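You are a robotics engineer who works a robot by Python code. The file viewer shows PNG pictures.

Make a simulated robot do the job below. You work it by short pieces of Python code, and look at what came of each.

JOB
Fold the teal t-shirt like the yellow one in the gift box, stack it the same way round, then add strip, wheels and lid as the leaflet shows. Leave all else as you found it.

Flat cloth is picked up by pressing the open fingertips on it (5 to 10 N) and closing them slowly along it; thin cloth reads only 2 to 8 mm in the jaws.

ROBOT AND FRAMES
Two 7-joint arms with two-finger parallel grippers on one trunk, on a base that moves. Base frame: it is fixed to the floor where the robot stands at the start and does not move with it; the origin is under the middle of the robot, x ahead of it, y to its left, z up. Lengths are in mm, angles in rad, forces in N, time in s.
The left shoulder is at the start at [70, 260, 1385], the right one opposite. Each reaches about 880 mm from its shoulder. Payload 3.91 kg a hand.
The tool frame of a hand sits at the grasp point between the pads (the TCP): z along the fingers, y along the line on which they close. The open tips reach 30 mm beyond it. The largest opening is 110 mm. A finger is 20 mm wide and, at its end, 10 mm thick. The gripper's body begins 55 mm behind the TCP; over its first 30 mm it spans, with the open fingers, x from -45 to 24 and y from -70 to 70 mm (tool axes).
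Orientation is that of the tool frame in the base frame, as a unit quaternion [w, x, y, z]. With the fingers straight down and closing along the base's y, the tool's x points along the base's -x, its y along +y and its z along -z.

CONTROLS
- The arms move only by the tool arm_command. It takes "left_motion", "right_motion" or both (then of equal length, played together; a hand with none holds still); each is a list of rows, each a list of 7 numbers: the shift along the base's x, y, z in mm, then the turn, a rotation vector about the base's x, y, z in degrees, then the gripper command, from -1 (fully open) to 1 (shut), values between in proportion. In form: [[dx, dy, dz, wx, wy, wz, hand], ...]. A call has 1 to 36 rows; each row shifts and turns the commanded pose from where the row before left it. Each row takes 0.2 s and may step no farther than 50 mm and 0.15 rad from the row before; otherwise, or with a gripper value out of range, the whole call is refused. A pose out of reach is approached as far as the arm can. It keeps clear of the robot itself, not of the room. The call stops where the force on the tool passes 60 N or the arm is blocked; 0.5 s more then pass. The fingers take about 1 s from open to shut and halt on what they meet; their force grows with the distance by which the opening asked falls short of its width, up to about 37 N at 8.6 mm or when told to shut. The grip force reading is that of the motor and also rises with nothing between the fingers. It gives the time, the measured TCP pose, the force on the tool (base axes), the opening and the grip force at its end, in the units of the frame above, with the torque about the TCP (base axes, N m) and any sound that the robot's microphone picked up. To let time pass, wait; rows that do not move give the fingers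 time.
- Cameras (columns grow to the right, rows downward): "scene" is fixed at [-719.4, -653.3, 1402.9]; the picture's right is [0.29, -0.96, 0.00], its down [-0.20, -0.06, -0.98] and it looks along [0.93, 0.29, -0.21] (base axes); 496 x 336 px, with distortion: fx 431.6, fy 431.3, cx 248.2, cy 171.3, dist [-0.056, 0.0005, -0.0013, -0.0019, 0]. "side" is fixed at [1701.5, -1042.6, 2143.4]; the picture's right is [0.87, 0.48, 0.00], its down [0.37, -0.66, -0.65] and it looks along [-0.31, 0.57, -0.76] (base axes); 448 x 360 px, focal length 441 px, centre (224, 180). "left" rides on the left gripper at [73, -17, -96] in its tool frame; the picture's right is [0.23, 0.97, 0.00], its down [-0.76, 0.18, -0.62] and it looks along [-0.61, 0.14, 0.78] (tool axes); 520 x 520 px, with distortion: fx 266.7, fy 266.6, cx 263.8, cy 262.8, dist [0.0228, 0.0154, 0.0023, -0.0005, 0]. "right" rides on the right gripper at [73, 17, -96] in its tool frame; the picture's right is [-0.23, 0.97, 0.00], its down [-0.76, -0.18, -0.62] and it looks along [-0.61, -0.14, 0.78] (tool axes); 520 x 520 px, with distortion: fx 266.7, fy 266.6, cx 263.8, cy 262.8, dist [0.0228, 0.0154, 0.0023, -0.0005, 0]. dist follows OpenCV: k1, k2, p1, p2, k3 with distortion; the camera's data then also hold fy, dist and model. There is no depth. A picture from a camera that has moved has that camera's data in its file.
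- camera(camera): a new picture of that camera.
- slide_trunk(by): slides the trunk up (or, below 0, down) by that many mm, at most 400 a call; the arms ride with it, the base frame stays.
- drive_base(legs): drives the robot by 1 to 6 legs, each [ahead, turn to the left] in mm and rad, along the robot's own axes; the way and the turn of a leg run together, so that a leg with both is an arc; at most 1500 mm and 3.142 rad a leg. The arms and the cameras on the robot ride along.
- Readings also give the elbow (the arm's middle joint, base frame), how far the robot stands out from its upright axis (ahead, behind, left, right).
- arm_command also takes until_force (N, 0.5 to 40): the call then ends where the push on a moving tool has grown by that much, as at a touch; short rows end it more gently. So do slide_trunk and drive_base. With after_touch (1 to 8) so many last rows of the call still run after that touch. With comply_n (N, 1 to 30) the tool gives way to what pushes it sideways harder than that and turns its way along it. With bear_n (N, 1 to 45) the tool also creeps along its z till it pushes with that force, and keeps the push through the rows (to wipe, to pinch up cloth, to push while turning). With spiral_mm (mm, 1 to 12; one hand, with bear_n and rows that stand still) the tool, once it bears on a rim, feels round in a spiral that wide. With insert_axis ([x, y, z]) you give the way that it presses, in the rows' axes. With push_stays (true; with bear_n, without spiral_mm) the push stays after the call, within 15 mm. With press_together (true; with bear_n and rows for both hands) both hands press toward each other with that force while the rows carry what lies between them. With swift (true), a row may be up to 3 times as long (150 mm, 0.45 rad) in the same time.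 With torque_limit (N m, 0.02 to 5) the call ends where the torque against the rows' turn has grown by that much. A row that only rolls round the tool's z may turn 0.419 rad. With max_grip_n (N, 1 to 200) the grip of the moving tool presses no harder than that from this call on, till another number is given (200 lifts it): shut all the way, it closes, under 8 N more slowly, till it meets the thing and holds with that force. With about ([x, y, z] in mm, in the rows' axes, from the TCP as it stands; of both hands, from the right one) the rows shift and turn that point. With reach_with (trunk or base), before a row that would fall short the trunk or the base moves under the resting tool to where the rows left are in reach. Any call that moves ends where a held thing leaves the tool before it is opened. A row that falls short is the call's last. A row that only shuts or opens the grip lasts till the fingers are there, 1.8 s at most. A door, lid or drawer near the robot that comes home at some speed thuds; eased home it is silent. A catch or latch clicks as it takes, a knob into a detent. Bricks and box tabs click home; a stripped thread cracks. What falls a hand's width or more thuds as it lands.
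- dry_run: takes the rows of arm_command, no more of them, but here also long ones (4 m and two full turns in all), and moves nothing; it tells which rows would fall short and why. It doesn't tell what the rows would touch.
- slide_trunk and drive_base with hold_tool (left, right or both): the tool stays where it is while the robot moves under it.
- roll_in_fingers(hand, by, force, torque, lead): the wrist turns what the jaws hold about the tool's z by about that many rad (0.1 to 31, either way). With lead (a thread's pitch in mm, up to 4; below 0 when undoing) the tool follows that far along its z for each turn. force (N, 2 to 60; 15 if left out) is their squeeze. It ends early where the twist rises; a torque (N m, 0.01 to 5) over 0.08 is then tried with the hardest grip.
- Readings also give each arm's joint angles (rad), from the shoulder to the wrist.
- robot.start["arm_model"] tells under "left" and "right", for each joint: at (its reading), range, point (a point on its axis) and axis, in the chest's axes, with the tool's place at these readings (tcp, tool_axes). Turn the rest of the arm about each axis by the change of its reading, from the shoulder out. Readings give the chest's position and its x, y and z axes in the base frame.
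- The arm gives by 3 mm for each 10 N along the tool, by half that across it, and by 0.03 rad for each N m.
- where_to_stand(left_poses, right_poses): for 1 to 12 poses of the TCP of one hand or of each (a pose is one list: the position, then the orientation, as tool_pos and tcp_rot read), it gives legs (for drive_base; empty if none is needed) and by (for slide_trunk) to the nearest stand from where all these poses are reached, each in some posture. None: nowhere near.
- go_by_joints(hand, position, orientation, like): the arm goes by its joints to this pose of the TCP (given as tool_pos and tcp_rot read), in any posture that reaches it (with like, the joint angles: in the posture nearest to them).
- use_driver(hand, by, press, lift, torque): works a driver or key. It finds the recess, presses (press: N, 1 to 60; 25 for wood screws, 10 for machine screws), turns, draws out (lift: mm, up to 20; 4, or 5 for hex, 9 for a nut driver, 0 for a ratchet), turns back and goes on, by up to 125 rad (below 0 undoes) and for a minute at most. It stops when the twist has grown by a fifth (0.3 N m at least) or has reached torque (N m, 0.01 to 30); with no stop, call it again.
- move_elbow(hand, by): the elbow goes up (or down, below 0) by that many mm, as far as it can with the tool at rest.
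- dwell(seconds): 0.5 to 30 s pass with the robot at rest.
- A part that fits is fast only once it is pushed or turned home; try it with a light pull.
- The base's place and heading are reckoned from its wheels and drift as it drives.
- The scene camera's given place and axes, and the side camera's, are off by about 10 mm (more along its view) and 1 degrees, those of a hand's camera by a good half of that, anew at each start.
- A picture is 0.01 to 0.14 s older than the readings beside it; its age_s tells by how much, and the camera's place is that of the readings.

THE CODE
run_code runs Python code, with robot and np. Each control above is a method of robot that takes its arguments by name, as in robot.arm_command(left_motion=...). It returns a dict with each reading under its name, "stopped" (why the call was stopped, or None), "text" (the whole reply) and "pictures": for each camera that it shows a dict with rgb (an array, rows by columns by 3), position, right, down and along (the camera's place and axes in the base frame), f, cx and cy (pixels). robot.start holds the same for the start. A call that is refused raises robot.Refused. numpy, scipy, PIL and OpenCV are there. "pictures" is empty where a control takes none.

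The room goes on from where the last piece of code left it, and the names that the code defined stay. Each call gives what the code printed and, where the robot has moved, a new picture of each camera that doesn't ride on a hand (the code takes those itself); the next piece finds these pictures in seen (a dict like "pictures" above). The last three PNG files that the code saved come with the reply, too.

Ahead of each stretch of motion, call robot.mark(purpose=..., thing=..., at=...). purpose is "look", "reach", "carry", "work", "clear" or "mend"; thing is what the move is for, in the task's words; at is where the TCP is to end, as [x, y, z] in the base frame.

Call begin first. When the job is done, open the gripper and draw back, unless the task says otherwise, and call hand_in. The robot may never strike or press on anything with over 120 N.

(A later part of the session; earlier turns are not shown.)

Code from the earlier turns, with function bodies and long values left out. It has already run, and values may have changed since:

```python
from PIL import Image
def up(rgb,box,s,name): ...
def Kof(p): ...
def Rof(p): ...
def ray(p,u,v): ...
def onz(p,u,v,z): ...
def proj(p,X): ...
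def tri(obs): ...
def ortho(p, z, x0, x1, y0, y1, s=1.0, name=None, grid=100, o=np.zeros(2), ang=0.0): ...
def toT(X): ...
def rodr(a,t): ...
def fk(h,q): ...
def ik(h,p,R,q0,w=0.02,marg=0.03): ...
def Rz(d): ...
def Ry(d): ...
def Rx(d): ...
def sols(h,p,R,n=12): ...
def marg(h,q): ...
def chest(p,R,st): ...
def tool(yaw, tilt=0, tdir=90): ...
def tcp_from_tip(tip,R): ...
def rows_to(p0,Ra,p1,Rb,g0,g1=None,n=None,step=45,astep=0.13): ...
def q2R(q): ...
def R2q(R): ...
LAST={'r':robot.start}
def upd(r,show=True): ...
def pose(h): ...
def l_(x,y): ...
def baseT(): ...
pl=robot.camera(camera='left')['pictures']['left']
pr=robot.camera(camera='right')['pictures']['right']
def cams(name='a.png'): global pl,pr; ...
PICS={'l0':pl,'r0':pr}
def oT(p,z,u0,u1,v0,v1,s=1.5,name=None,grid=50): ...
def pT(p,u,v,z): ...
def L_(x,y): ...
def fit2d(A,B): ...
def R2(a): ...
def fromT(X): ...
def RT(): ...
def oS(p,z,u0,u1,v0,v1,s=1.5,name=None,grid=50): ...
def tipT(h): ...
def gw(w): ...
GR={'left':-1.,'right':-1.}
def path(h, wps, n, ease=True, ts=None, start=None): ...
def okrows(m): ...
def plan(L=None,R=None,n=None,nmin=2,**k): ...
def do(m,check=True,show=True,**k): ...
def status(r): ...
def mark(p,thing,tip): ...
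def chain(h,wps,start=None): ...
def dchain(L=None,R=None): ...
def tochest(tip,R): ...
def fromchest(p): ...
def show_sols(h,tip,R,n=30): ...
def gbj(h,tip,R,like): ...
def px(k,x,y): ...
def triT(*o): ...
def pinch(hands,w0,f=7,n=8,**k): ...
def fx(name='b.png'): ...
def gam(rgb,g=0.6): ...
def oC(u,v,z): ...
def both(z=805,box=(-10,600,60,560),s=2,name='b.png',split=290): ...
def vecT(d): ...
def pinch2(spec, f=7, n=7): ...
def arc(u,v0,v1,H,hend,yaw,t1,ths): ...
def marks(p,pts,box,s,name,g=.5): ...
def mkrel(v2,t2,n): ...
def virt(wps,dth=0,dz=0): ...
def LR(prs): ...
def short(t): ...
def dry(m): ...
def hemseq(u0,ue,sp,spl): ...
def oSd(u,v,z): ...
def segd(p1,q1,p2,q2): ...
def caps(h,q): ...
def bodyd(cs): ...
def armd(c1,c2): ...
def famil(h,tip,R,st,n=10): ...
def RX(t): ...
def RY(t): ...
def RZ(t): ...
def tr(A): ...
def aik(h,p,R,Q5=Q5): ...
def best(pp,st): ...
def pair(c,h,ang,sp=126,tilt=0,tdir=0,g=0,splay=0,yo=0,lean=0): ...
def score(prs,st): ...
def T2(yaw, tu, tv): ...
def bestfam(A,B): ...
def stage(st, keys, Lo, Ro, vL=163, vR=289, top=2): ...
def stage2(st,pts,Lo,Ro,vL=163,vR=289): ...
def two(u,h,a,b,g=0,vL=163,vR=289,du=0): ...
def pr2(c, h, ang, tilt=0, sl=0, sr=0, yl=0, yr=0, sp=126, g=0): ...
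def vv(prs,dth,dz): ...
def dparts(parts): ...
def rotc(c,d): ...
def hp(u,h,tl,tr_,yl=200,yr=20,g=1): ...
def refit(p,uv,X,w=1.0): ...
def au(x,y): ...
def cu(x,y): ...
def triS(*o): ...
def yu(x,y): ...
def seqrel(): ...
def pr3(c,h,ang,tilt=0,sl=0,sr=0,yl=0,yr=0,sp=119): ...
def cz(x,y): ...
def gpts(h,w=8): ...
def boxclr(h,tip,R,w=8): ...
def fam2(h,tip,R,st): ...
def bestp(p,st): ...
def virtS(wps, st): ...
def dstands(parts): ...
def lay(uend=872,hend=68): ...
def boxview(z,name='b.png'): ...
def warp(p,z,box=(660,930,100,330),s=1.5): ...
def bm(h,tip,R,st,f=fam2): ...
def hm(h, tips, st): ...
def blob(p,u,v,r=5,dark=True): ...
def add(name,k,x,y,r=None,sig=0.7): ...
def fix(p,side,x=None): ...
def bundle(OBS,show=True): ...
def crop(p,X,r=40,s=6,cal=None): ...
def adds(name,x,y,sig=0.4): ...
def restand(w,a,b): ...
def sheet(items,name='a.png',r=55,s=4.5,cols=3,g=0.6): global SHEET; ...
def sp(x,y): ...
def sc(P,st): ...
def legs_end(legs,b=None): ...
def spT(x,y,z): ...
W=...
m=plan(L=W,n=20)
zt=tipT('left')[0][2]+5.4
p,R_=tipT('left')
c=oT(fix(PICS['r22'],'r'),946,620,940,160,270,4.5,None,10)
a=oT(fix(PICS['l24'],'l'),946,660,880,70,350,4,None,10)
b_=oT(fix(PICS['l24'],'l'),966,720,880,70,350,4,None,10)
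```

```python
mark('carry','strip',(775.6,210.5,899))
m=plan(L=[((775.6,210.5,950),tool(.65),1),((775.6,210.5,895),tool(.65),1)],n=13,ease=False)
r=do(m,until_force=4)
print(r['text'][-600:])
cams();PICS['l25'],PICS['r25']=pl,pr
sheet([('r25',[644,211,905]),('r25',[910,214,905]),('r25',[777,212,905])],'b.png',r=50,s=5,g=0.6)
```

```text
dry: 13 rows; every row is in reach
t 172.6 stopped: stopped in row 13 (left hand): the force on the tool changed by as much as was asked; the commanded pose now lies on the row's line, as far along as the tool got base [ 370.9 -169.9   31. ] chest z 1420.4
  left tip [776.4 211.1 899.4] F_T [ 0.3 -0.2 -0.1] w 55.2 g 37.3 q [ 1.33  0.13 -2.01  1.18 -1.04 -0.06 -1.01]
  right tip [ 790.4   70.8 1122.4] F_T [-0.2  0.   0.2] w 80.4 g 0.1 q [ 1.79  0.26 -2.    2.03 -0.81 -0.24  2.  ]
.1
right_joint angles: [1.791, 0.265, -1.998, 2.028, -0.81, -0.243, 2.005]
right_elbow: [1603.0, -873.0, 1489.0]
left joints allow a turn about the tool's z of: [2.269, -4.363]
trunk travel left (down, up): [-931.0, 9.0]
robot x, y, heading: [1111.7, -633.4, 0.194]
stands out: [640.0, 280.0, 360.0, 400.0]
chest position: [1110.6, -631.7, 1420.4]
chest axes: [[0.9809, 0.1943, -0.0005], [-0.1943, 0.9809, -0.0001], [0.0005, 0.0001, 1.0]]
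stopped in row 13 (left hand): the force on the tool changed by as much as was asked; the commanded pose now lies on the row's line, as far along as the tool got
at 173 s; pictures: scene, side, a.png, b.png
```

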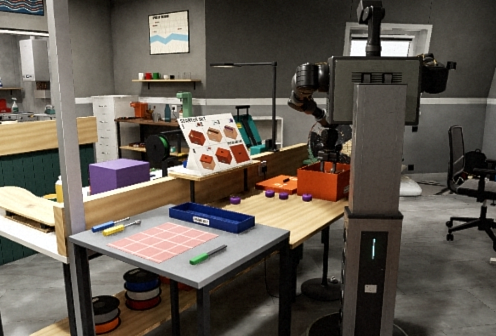

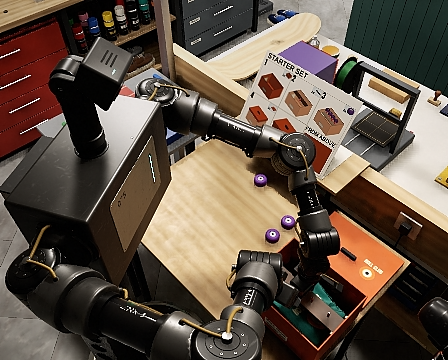

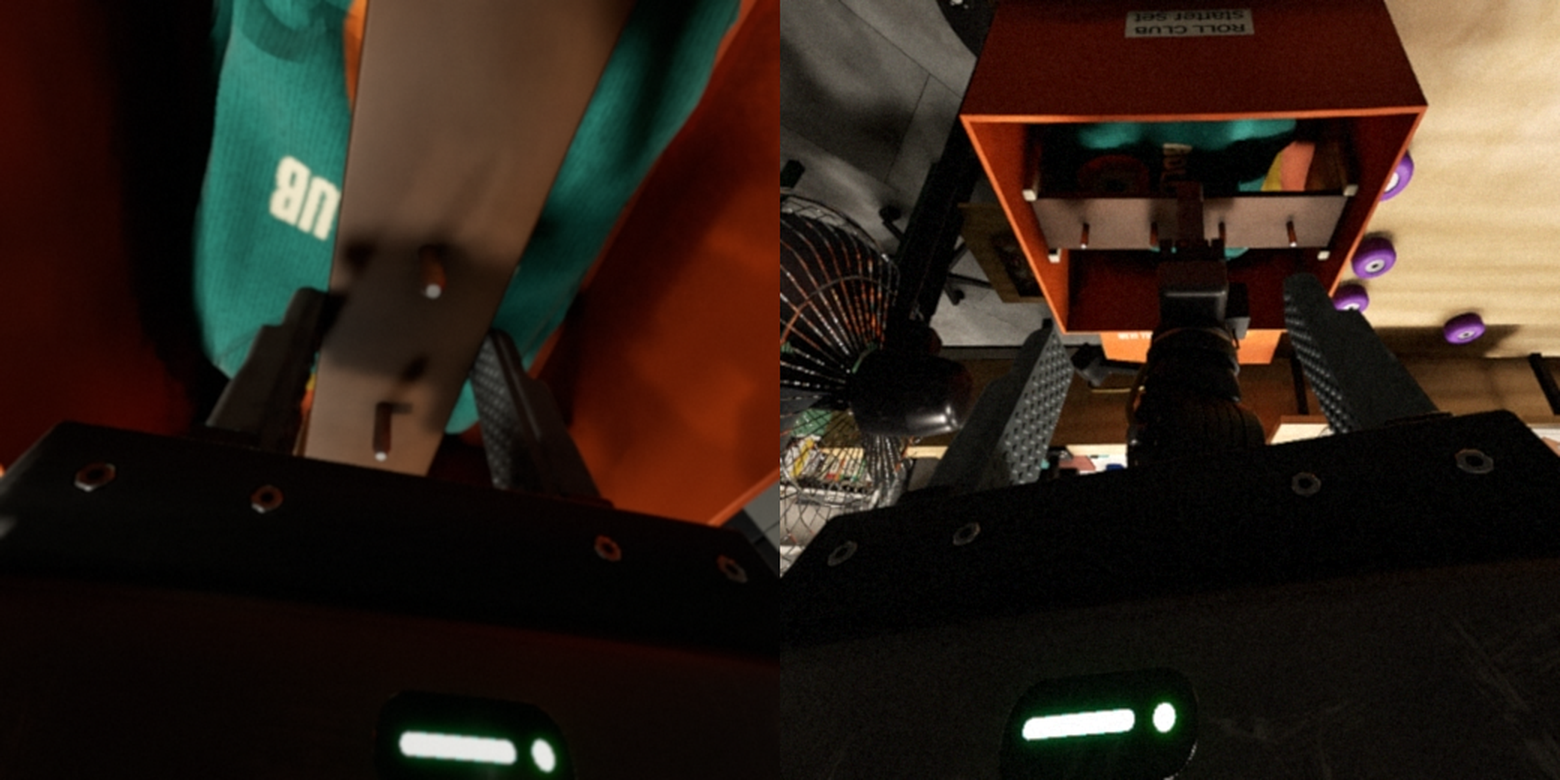

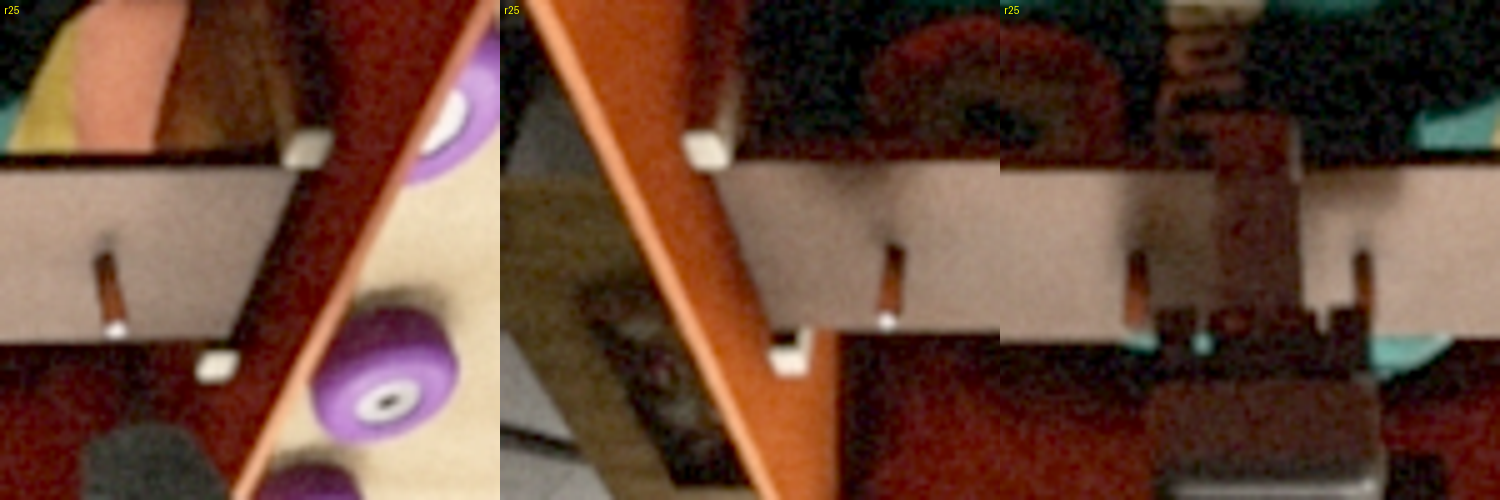

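```python
TL=28;RW_=tool(0,TL,0);g=gw(76)
mark('clear','strip',(776,211,945))
r=do({'left_motion':[[0,0,0,0,0,0,g]]},check=False,show=False)
print(LAST['r']['left_gripper_width'])
mark('reach','wheel',(575.5,227.3,809))
m=plan(L=[((775,211,930),tool(.5,3,0),g),((750,212,962),tool(0,14,0),g),((700,214,972),RW_,g)],nmin=7)
r=do(m)
cams();PICS['l26'],PICS['r26']=pl,pr
print(pT(fix(PICS['l21'],'l'),*blob(PICS['l21'],*px('l21',100,37)[1:],r=14)[:2],829.5))
```

```text
76.2
dry: 7 rows; every row is in reach
t 175.3 stopped: None base [ 371.  -169.9   31. ] chest z 1420.5
  left tip [699.7 214.  972.3] F_T [-0.3 -0.7 -0.7] w 76.2 g 0.1 q [ 1.32  0.62 -1.97  2.04 -0.71 -0.74 -1.  ]
  right tip [ 790.    70.8 1122.7] F_T [-0.6  0.2  0.4] w 80.4 g 0.1 q [ 1.79  0.26 -2.    2.03 -0.81 -0.24  2.  ]
[572.  227.1 829.5]
at 175 s; pictures: scene, side, a.png
```

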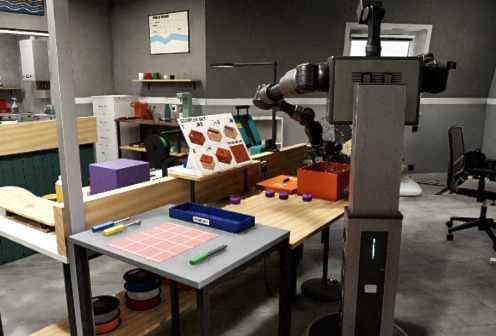

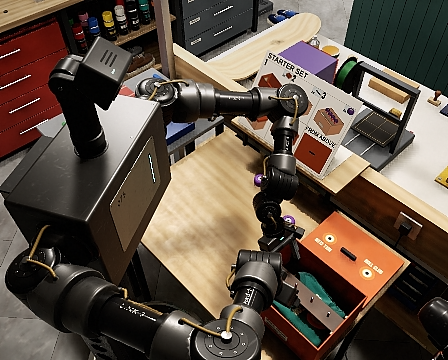

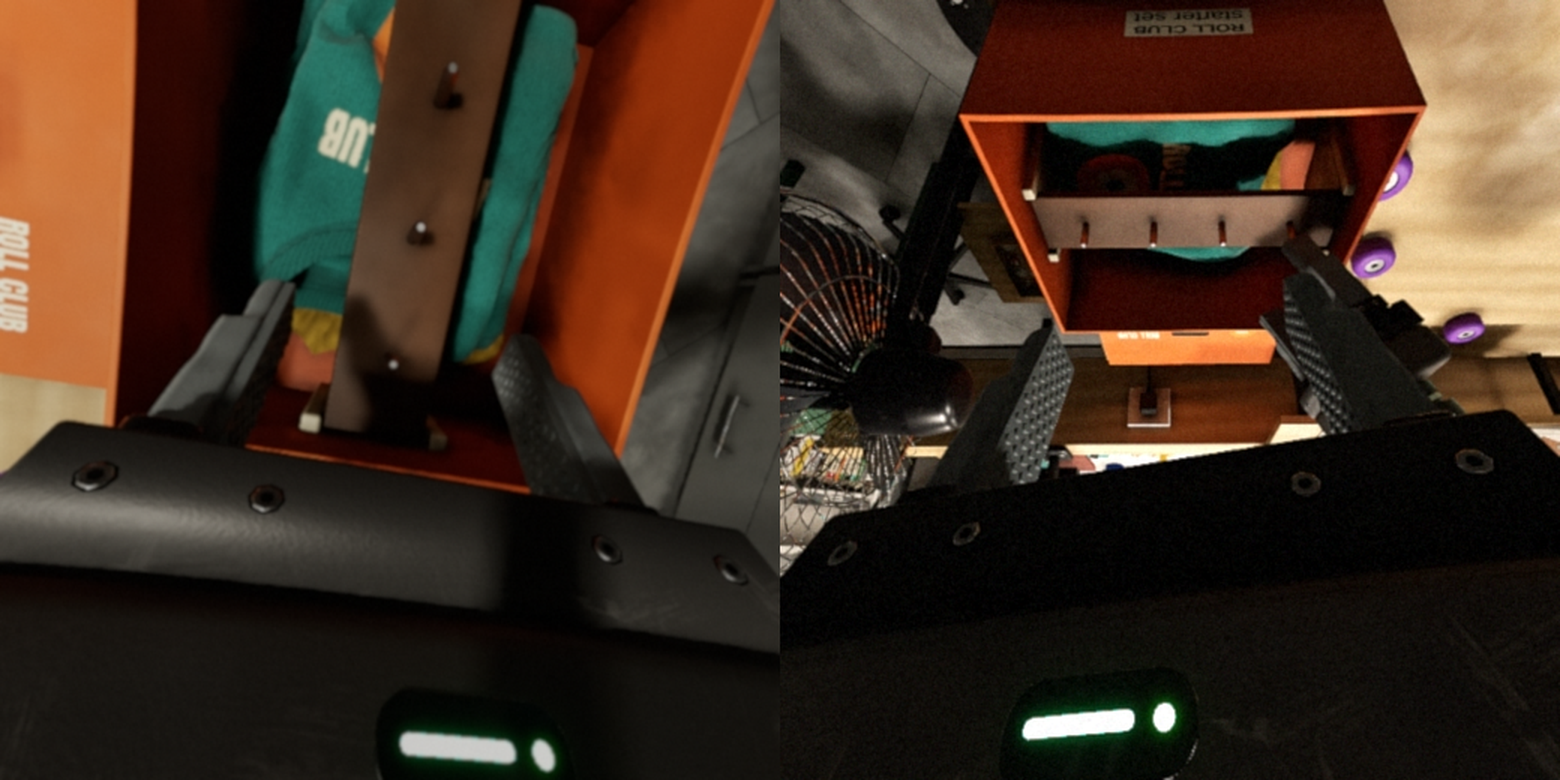

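```python
def bl(k,x,y,r=4,dark=False):
    p,u,v=px(k,x,y);a,b_,bad=blob(p,u,v,r,dark)
    if bad or np.hypot(a-u,b_-v)>3: print('rough',k,x,y);a,b_=u,v
    return a,b_
def at(k,uv,z): return pT(fix(PICS[k],k[0]),*uv,z)
pl_=[bl('l26',393.5,365),bl('l26',421.5,228),bl('l26',453,67)]
pr_=[bl('r25',1293,244,3),bl('r26',1222,244,3),bl('r26',1153,244,3),bl('r26',1084,245,3)]
for i in range(4):
    print(i+1,'R',at('r26',pr_[i],931),end=' ')
    if i<3:
        X,e=tri([(fix(PICS['l26'],'l'),*pl_[i]),(fix(PICS['r26'],'r'),*pr_[i])]);print('L',at('l26',pl_[i],931),'tri',toT(X).round(1),e)
print()
print('in hand',at('l25',bl('l25',381,455),931),at('l25',bl('l25',433,291,6),931))
W4=np.array([572,226,815.])
def wtip(G,R_): return np.array(G,float)+7*R_[:,2]
mark('reach','wheel',wtip(W4,RW_))
W=[((625,221,972),RW_,g),((582,225,925),RW_,g),(wtip(W4,RW_)+[0,0,42],RW_,g)]
for w in W: print(boxclr('left',w[0],w[1],76),end=' ')
m=plan(L=W,nmin=8);r=do(m)
cams();PICS['l27'],PICS['r27']=pl,pr
```

```text
1 R [683.1 213.6 931. ] L [684.4 211.  931. ] tri [684.3 211.2 933.6] [0.4, 0.2]
2 R [745.8 213.2 931. ] L [746.9 211.4 931. ] tri [746.2 211.6 932.8] [0.4, 0.2]
3 R [808.4 213.9 931. ] L [809.4 211.9 931. ] tri [808.3 212.1 933. ] [0.1, 0.0]
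4 R [870.7 214.2 931. ] 
in hand [744.7 212.4 931. ] [807.9 213.  931. ]
28 44 50 dry: 8 rows; every row is in reach
t 177.2 stopped: None base [ 370.9 -169.9   31. ] chest z 1420.6
  left tip [575.1 226.3 850.5] F_T [-0.4 -0.7 -0.2] w 76.2 g 0.0 q [ 0.89  0.85 -2.05  1.96 -0.02 -0.8  -1.72]
  right tip [ 790.    70.9 1122.6] F_T [0.1 0.4 0.4] w 80.4 g 0.0 q [ 1.79  0.26 -2.    2.03 -0.81 -0.24  2.  ]
at 177 s; pictures: scene, side, a.png
```

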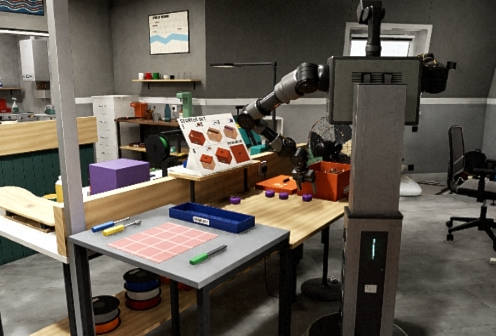

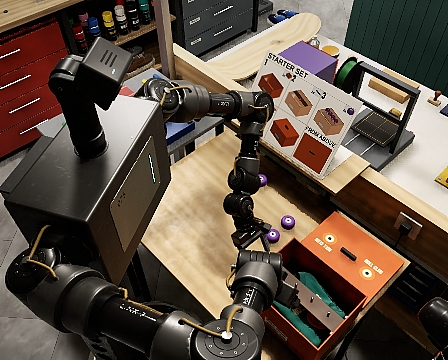

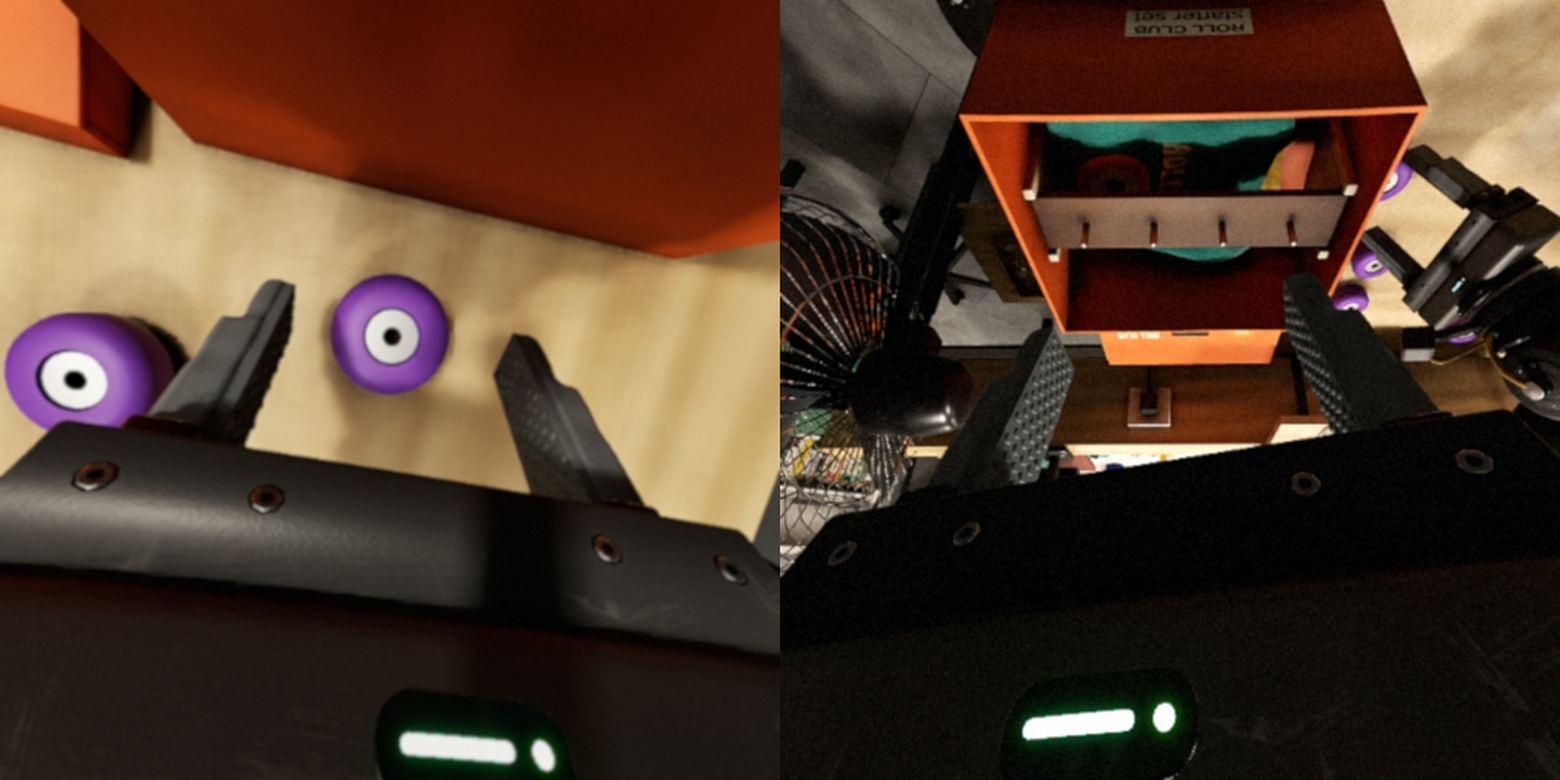

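```python
h4=bl('l27',392,336,12,True);h3=bl('l27',75,380,14,True)
print(at('l27',h4,829.5),at('l27',h3,829.5))
X,e=tri([(fix(PICS['l27'],'l'),*h4),(fix(PICS['l21'],'l'),*bl('l21',100,37,14,True))]);print(toT(X).round(1),e)
X,e=tri([(fix(PICS['l27'],'l'),*h3),(fix(PICS['r26'],'r'),*bl('r26',1374,265,4,True))]);print(toT(X).round(1),e)
c=at('l27',h4,829.5);G=np.array([c[0],c[1]-1.2,815])
if np.hypot(*(G-W4)[:2])<5:
    mark('reach','wheel',wtip(G,RW_))
    m=plan(L=[(wtip(G,RW_),RW_,gw(70))],n=4);m['left_motion']+=[[0,0,0,0,0,0,1]]
    r=do(m)
    cams();PICS['l28'],PICS['r28']=pl,pr
```

```text
[573.  228.8 829.5] [532.  344.8 829.5]
[572.4 228.6 826.8] [0.8, 1.2]
[532.1 344.1 830.3] [0.5, 0.2]
dry: 5 rows; every row is in reach
t 179.3 stopped: None base [ 370.9 -169.9   31. ] chest z 1420.6
  left tip [577.3 227.3 809.2] F_T [-0.5 -1.   0.2] w 50.8 g 36.6 q [ 0.83  0.79 -2.05  1.82  0.05 -0.72 -1.76]
  right tip [ 790.2   70.6 1122.6] F_T [-0.   0.4  0.5] w 80.4 g 0.0 q [ 1.79  0.26 -2.    2.03 -0.81 -0.24  2.  ]
at 179 s; pictures: scene, side, a.png
```

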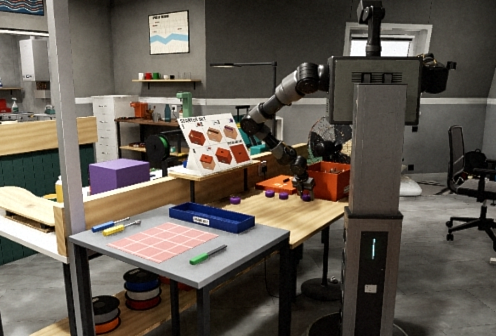

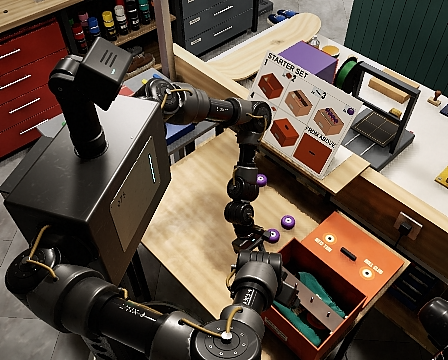

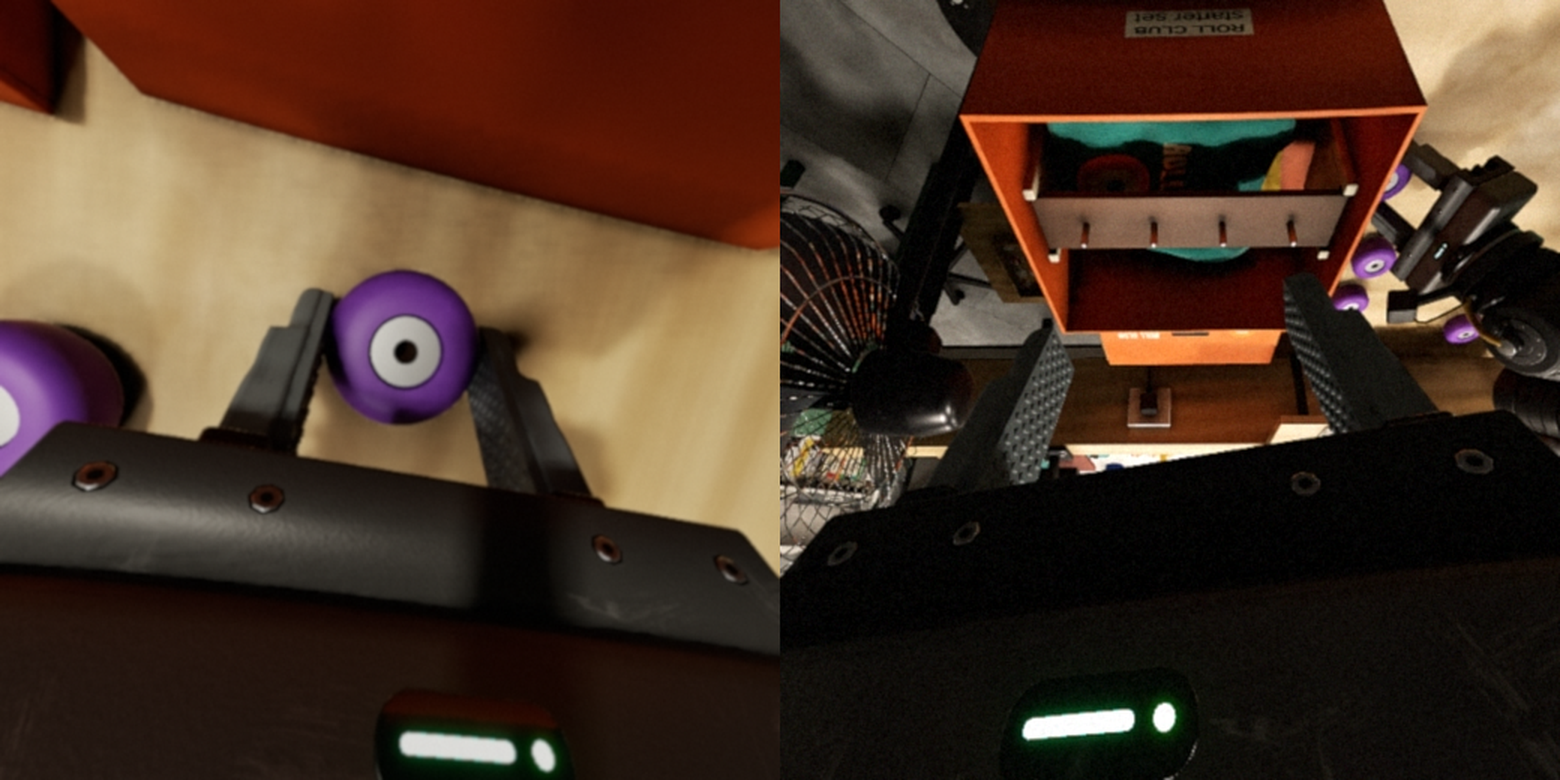

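```python
PEG=[np.array(x) for x in [(684.3,211.1),(746.3,211.6),(808.3,212.1),(870.3,212.6)]]
def inhand(k):
    h=bl(k,406,352,14,True);p=tipT('left')[0];c=at(k,h,829.5);return h,c[:2]-p[:2],p[2]-801
h,off,dz=inhand('l28');print(h,off,dz)
tp=np.r_[PEG[0]-off,933+dz+5];print(tp)
mark('carry','wheel',np.r_[tp[:2],906+dz])
p=tipT('left')[0]
W=[(p+[0,0,50],RW_,1),((584,224,930),RW_,1),((612,220,972),RW_,1),((665,213,975),RW_,1),(tp+[0,0,10],RW_,1),(tp,RW_,1)]
m=plan(L=W,nmin=12);r=do(m)
cams();PICS['l29'],PICS['r29']=pl,pr
sheet([('l29',(270,234)),('r29',[684,211,940])],'b.png',r=60,s=6,cols=2,g=0.6)
print(bl('l29',406,352,14,True))
```

```text
(np.float64(270.108155436958), np.float64(234.37241494329552)) [-4.706  1.747] 8.175656763920983
[689.006 209.353 946.176]
dry: 12 rows; every row is in reach
t 182.2 stopped: None base [ 370.9 -169.9   31. ] chest z 1420.9
  left tip [688.6 209.9 946.4] F_T [-0.  -0.9 -1. ] w 50.8 g 36.5 q [ 1.25  0.64 -1.99  2.01 -0.61 -0.78 -1.1 ]
  right tip [ 789.9   71.1 1123. ] F_T [ 0.1 -0.1  0.3] w 80.4 g 0.0 q [ 1.79  0.26 -2.    2.03 -0.81 -0.24  2.  ]
(np.float64(270.1421632124352), np.float64(234.30343264248705))
at 182 s; pictures: scene, side, a.png, b.png
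```

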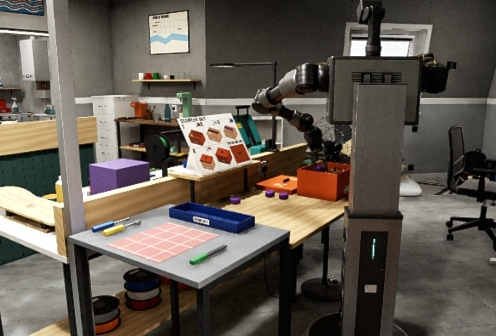

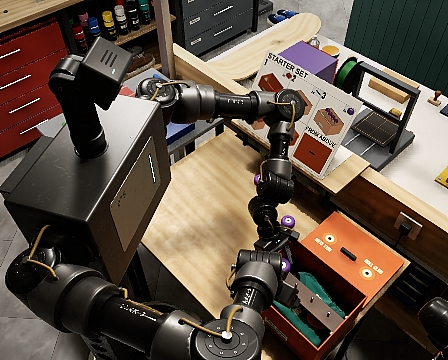

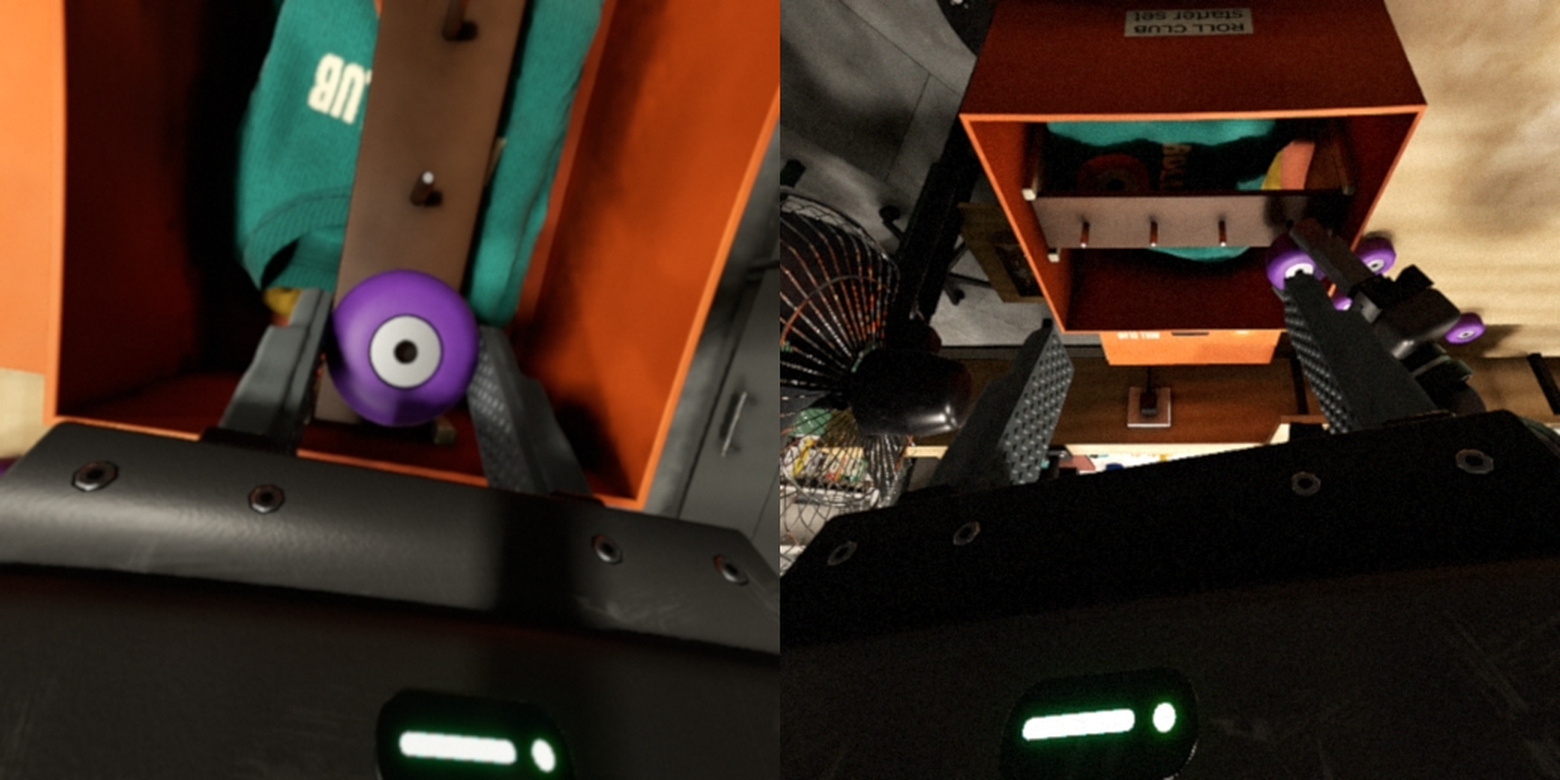

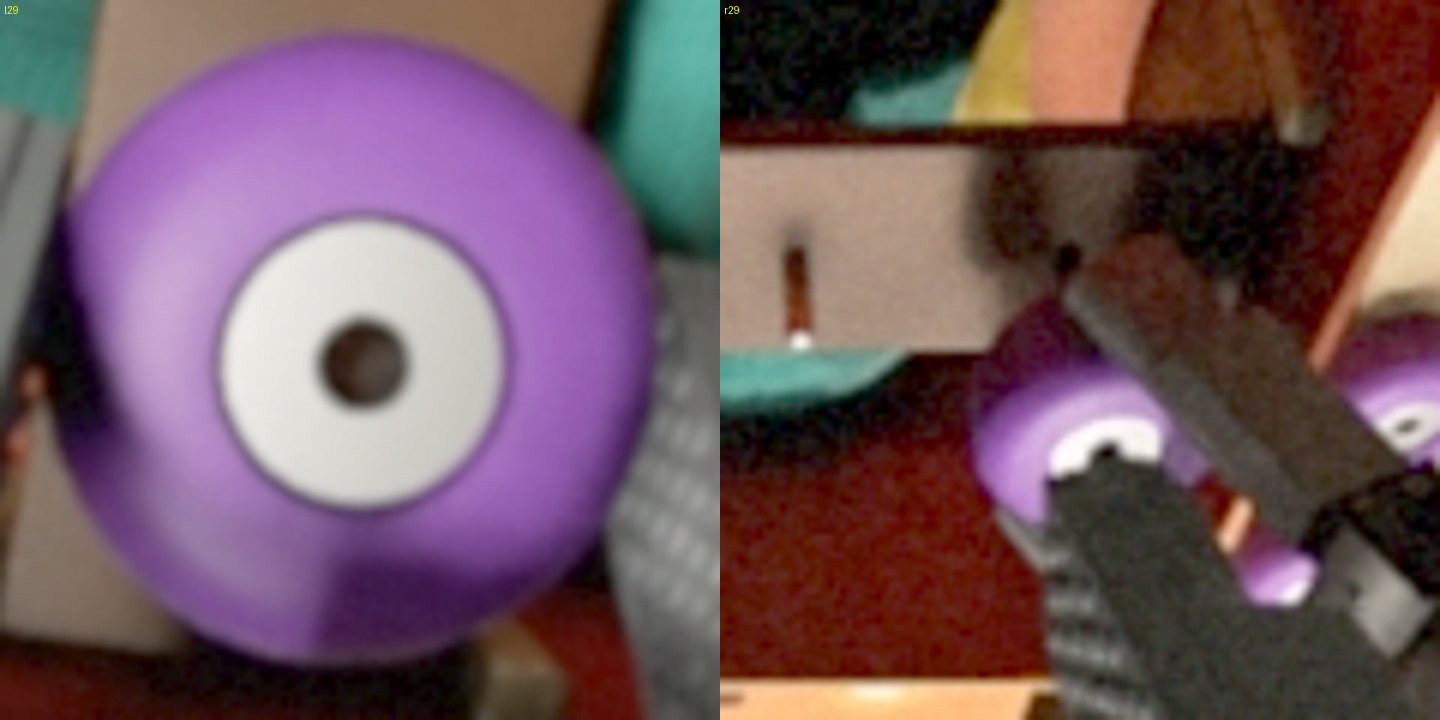

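```python
p,R_=tipT('left');print(p,R_[:,2],np.degrees(np.arcsin(R_[0,2])))
print('hole',at('l29',bl('l29',406,352,14,True),p[2]+20.3),'peg2',at('l29',bl('l29',428,177),933))
print('hole R',spT(1109,452,p[2]+20.3), 'peg2 R',at('r29',bl('r29',1222,244,3),933),'peg1 R',at('r27',bl('r27',1293,244,3),933))
k,u,v=sp(1109,452);X,e=tri([(fix(PICS['l29'],'l'),*bl('l29',406,352,14,True)),(fix(PICS['r29'],'r'),u,v)]);print(toT(X),e)
X,e=tri([(fix(PICS['l29'],'l'),*bl('l29',428,177)),(fix(PICS['r29'],'r'),*bl('r29',1222,244,3))]);print(toT(X),e)
a=oT(fix(PICS['l29'],'l'),906.5,630,830,160,260,6,None,10);Image.fromarray(gam(a,.6)).save('a.png')
```

```text
[688.585 209.924 946.407] [ 0.469 -0.003 -0.883] 27.982121869336787
hole [684.  211.6 966.7] peg2 [746.7 211.8 933. ]
hole R [682.5 210.4 966.7] peg2 R [745.9 211.7 933. ] peg1 R [683.6 211.1 933. ]
[683.114 211.201 966.1  ] [1.8, 0.7]
[746.303 211.737 933.3  ] [0.7, 0.3]
at 182 s; pictures: a.png
```

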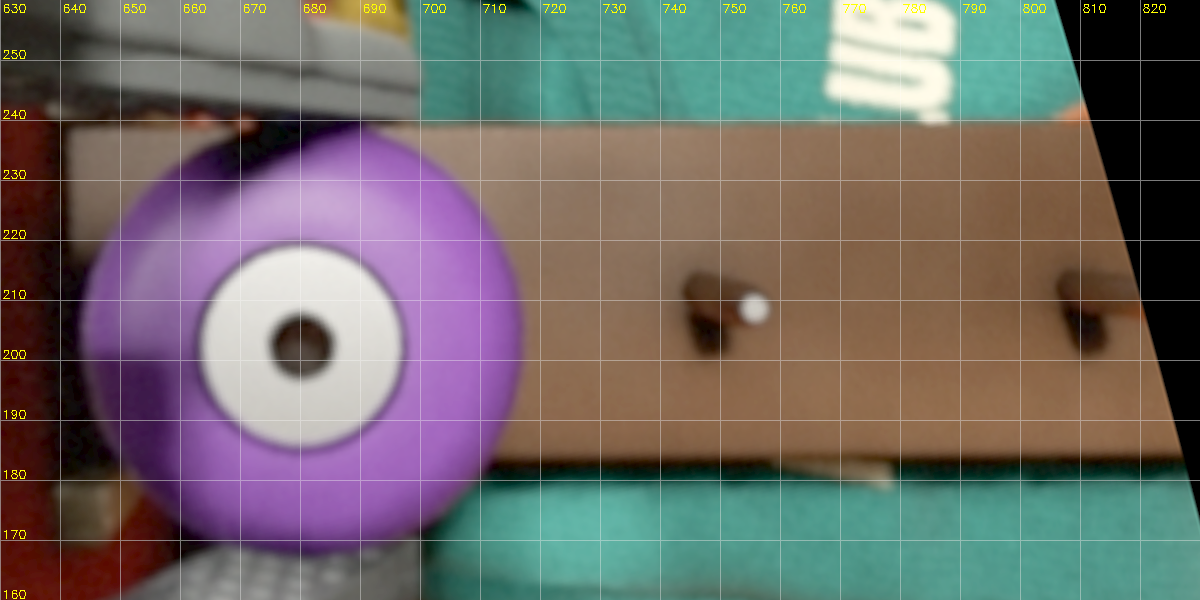

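```python
def lower(dxy,dzs,n,f=4):
    d=np.array(vecT([dxy[0],dxy[1],-2]));rest=np.array(vecT([0,0,dzs+2]))/n
    rows=[list(d)+[0,0,0,GR['left']]]+[list(rest)+[0,0,0,GR['left']]]*n
    return do({'left_motion':rows},check=False,until_force=f)
r=lower((0.6,-0.2),-35,8)
cams();PICS['l30'],PICS['r30']=pl,pr
sheet([('l30',(270,234)),('r30',[684,211,920])],'b.png',r=60,s=6,cols=2,g=0.6)
```

```text
t 184.7 stopped: stopped in row 9 (left hand): the force on the tool changed by as much as was asked; the commanded pose now lies on the row's line, as far along as the tool got base [ 370.9 -169.9   31. ] chest z 1420.9
  left tip [688.7 209.1 916.1] F_T [-0.5 -1.   0.6] w 50.8 g 37.1 q [ 1.18  0.63 -2.    1.94 -0.51 -0.77 -1.21]
  right tip [ 790.    70.6 1122.6] F_T [ 0.3  0.3 -0.1] w 80.4 g 0.0 q [ 1.79  0.26 -2.    2.03 -0.81 -0.24  2.  ]
at 185 s; pictures: scene, side, a.png, b.png
```

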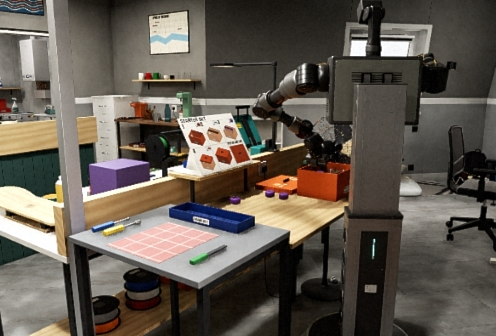

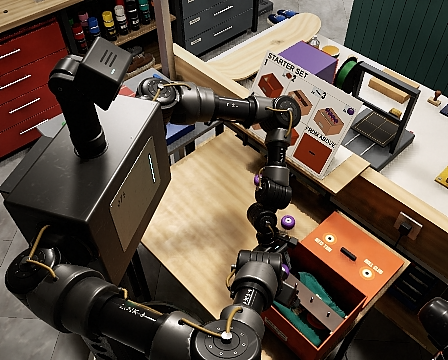

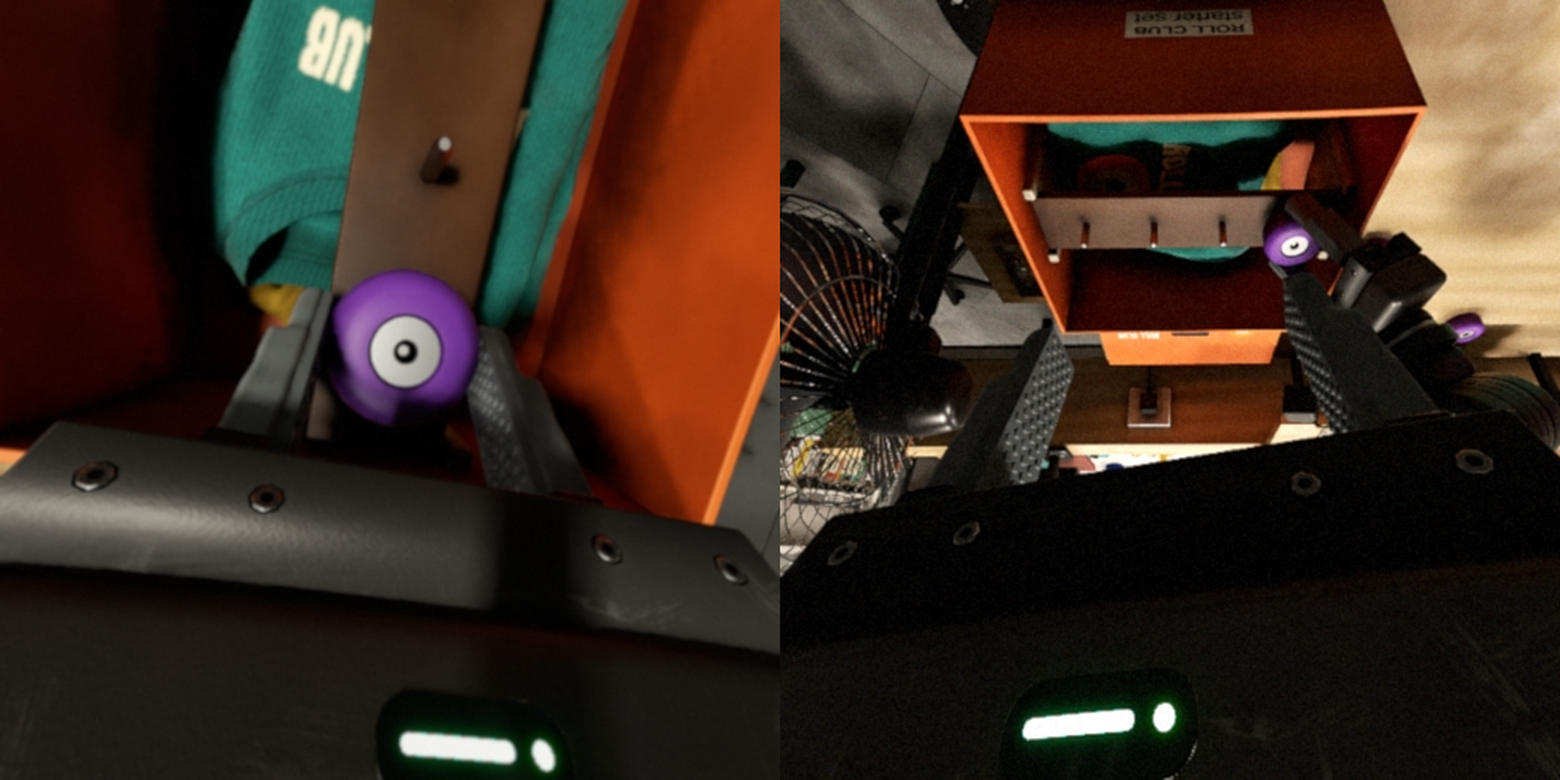

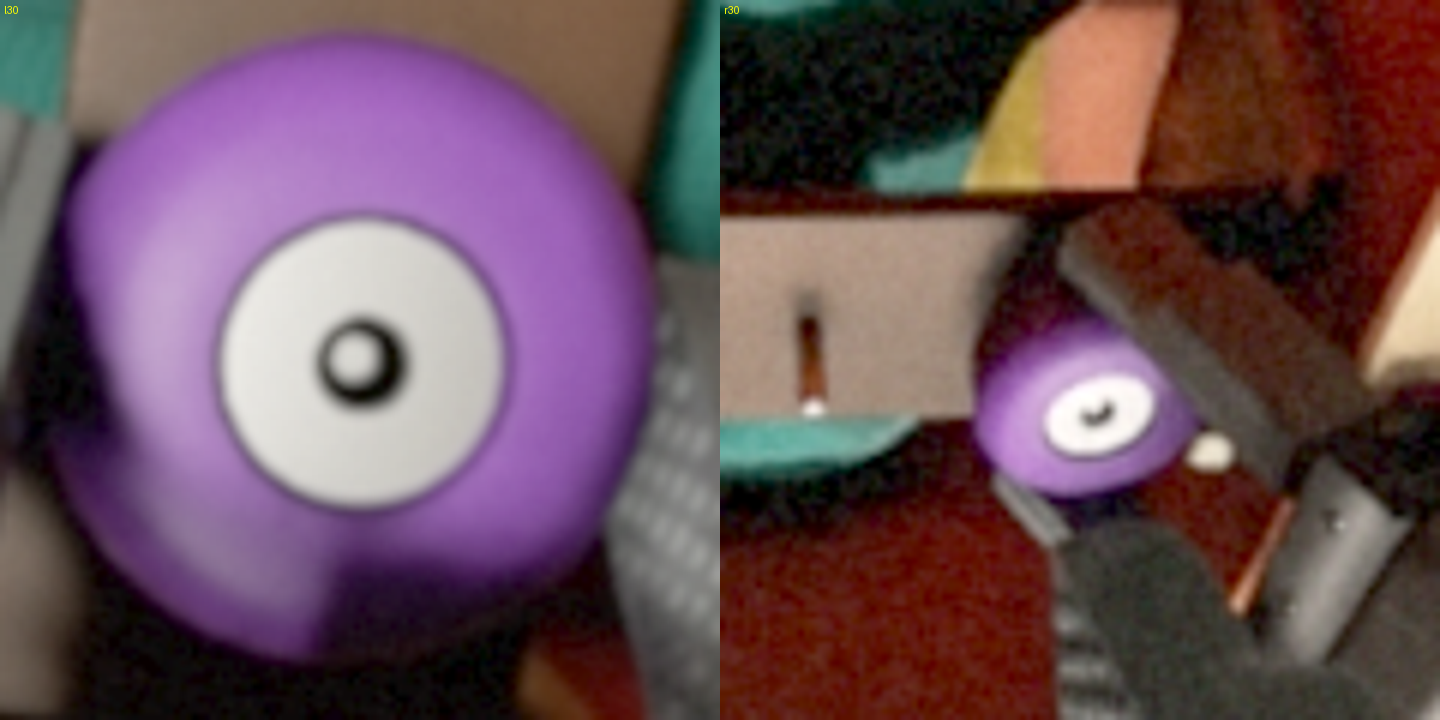

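```python
SEAT={1:tipT('left')[0].copy()}
S2=(*baseT(),1420.6)
def shelfclr(tip,R_,st=None,near=None):
    st=st or S2;Q,C_,rad,mg=fam2('left',tip,R_,st)
    X=np.einsum('ij,nkj->nki',Rz(st[2]),C_)+[st[0],st[1],st[3]]
    lo,hi=np.array([90,545,935.]),np.array([555,750,1225.])
    d=(np.linalg.norm(np.maximum(np.maximum(lo-X,X-hi),0),axis=2)-rad)[:,:12].min(1)
    G=(np.array(tip)-30*R_[:,2])+gpts('left',76)@R_.T;dg=np.linalg.norm(np.maximum(np.maximum(lo-G,G-hi),0),axis=1).min()
    ok=mg>0.15;o=np.argsort(Q[:,4])
    print(np.round(tip),'hand',round(dg),'arm by q5',[(round(Q[i,4],1),round(d[i])) for i in o if ok[i]][::3])
for G,R_ in [((532,344,815),RW_),((529,430,815),RW_),((529,430,900),RW_),((319,500,815),tool(50,28,50)),((319,500,815),tool(70,28,70)),((319,500,815),tool(85,28,85)),((319,500,850),tool(70,28,70)),((325,470,860),tool(70,28,70))]:
    shelfclr(wtip(G,R_),R_)
print(toT(LAST['r']['left_elbow']))
Image.fromarray(seen['side']['rgb']).crop((200,70,360,230)).resize((960,960),Image.LANCZOS).save('a.png')
Image.fromarray(seen['scene']['rgb']).crop((160,100,320,220)).resize((1280,960),Image.LANCZOS).save('b.png')
```

```text
[535. 344. 809.] hand 132 arm by q5 [(np.float64(-0.3), 91), (np.float64(-0.1), 63), (np.float64(0.2), 60)]
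[532. 430. 809.] hand 47 arm by q5 [(np.float64(-0.4), 45), (np.float64(-0.2), 46), (np.float64(0.1), 45)]
[532. 430. 894.] hand 45 arm by q5 [(np.float64(-0.5), 38), (np.float64(-0.2), 39)]
[321. 503. 809.] hand 0 arm by q5 [(np.float64(0.1), 67), (np.float64(0.3), 61)]
[320. 503. 809.] hand 0 arm by q5 [(np.float64(0.0), 77)]
[319. 503. 809.] hand 3 arm by q5 [(np.float64(-0.2), 72)]
[320. 503. 844.] hand 0 arm by q5 [(np.float64(0.0), 72)]
[326. 473. 854.] hand 26 arm by q5 [(np.float64(0.0), 96)]
[ 443.498  411.937 1286.   ]
at 185 s; pictures: a.png, b.png
```

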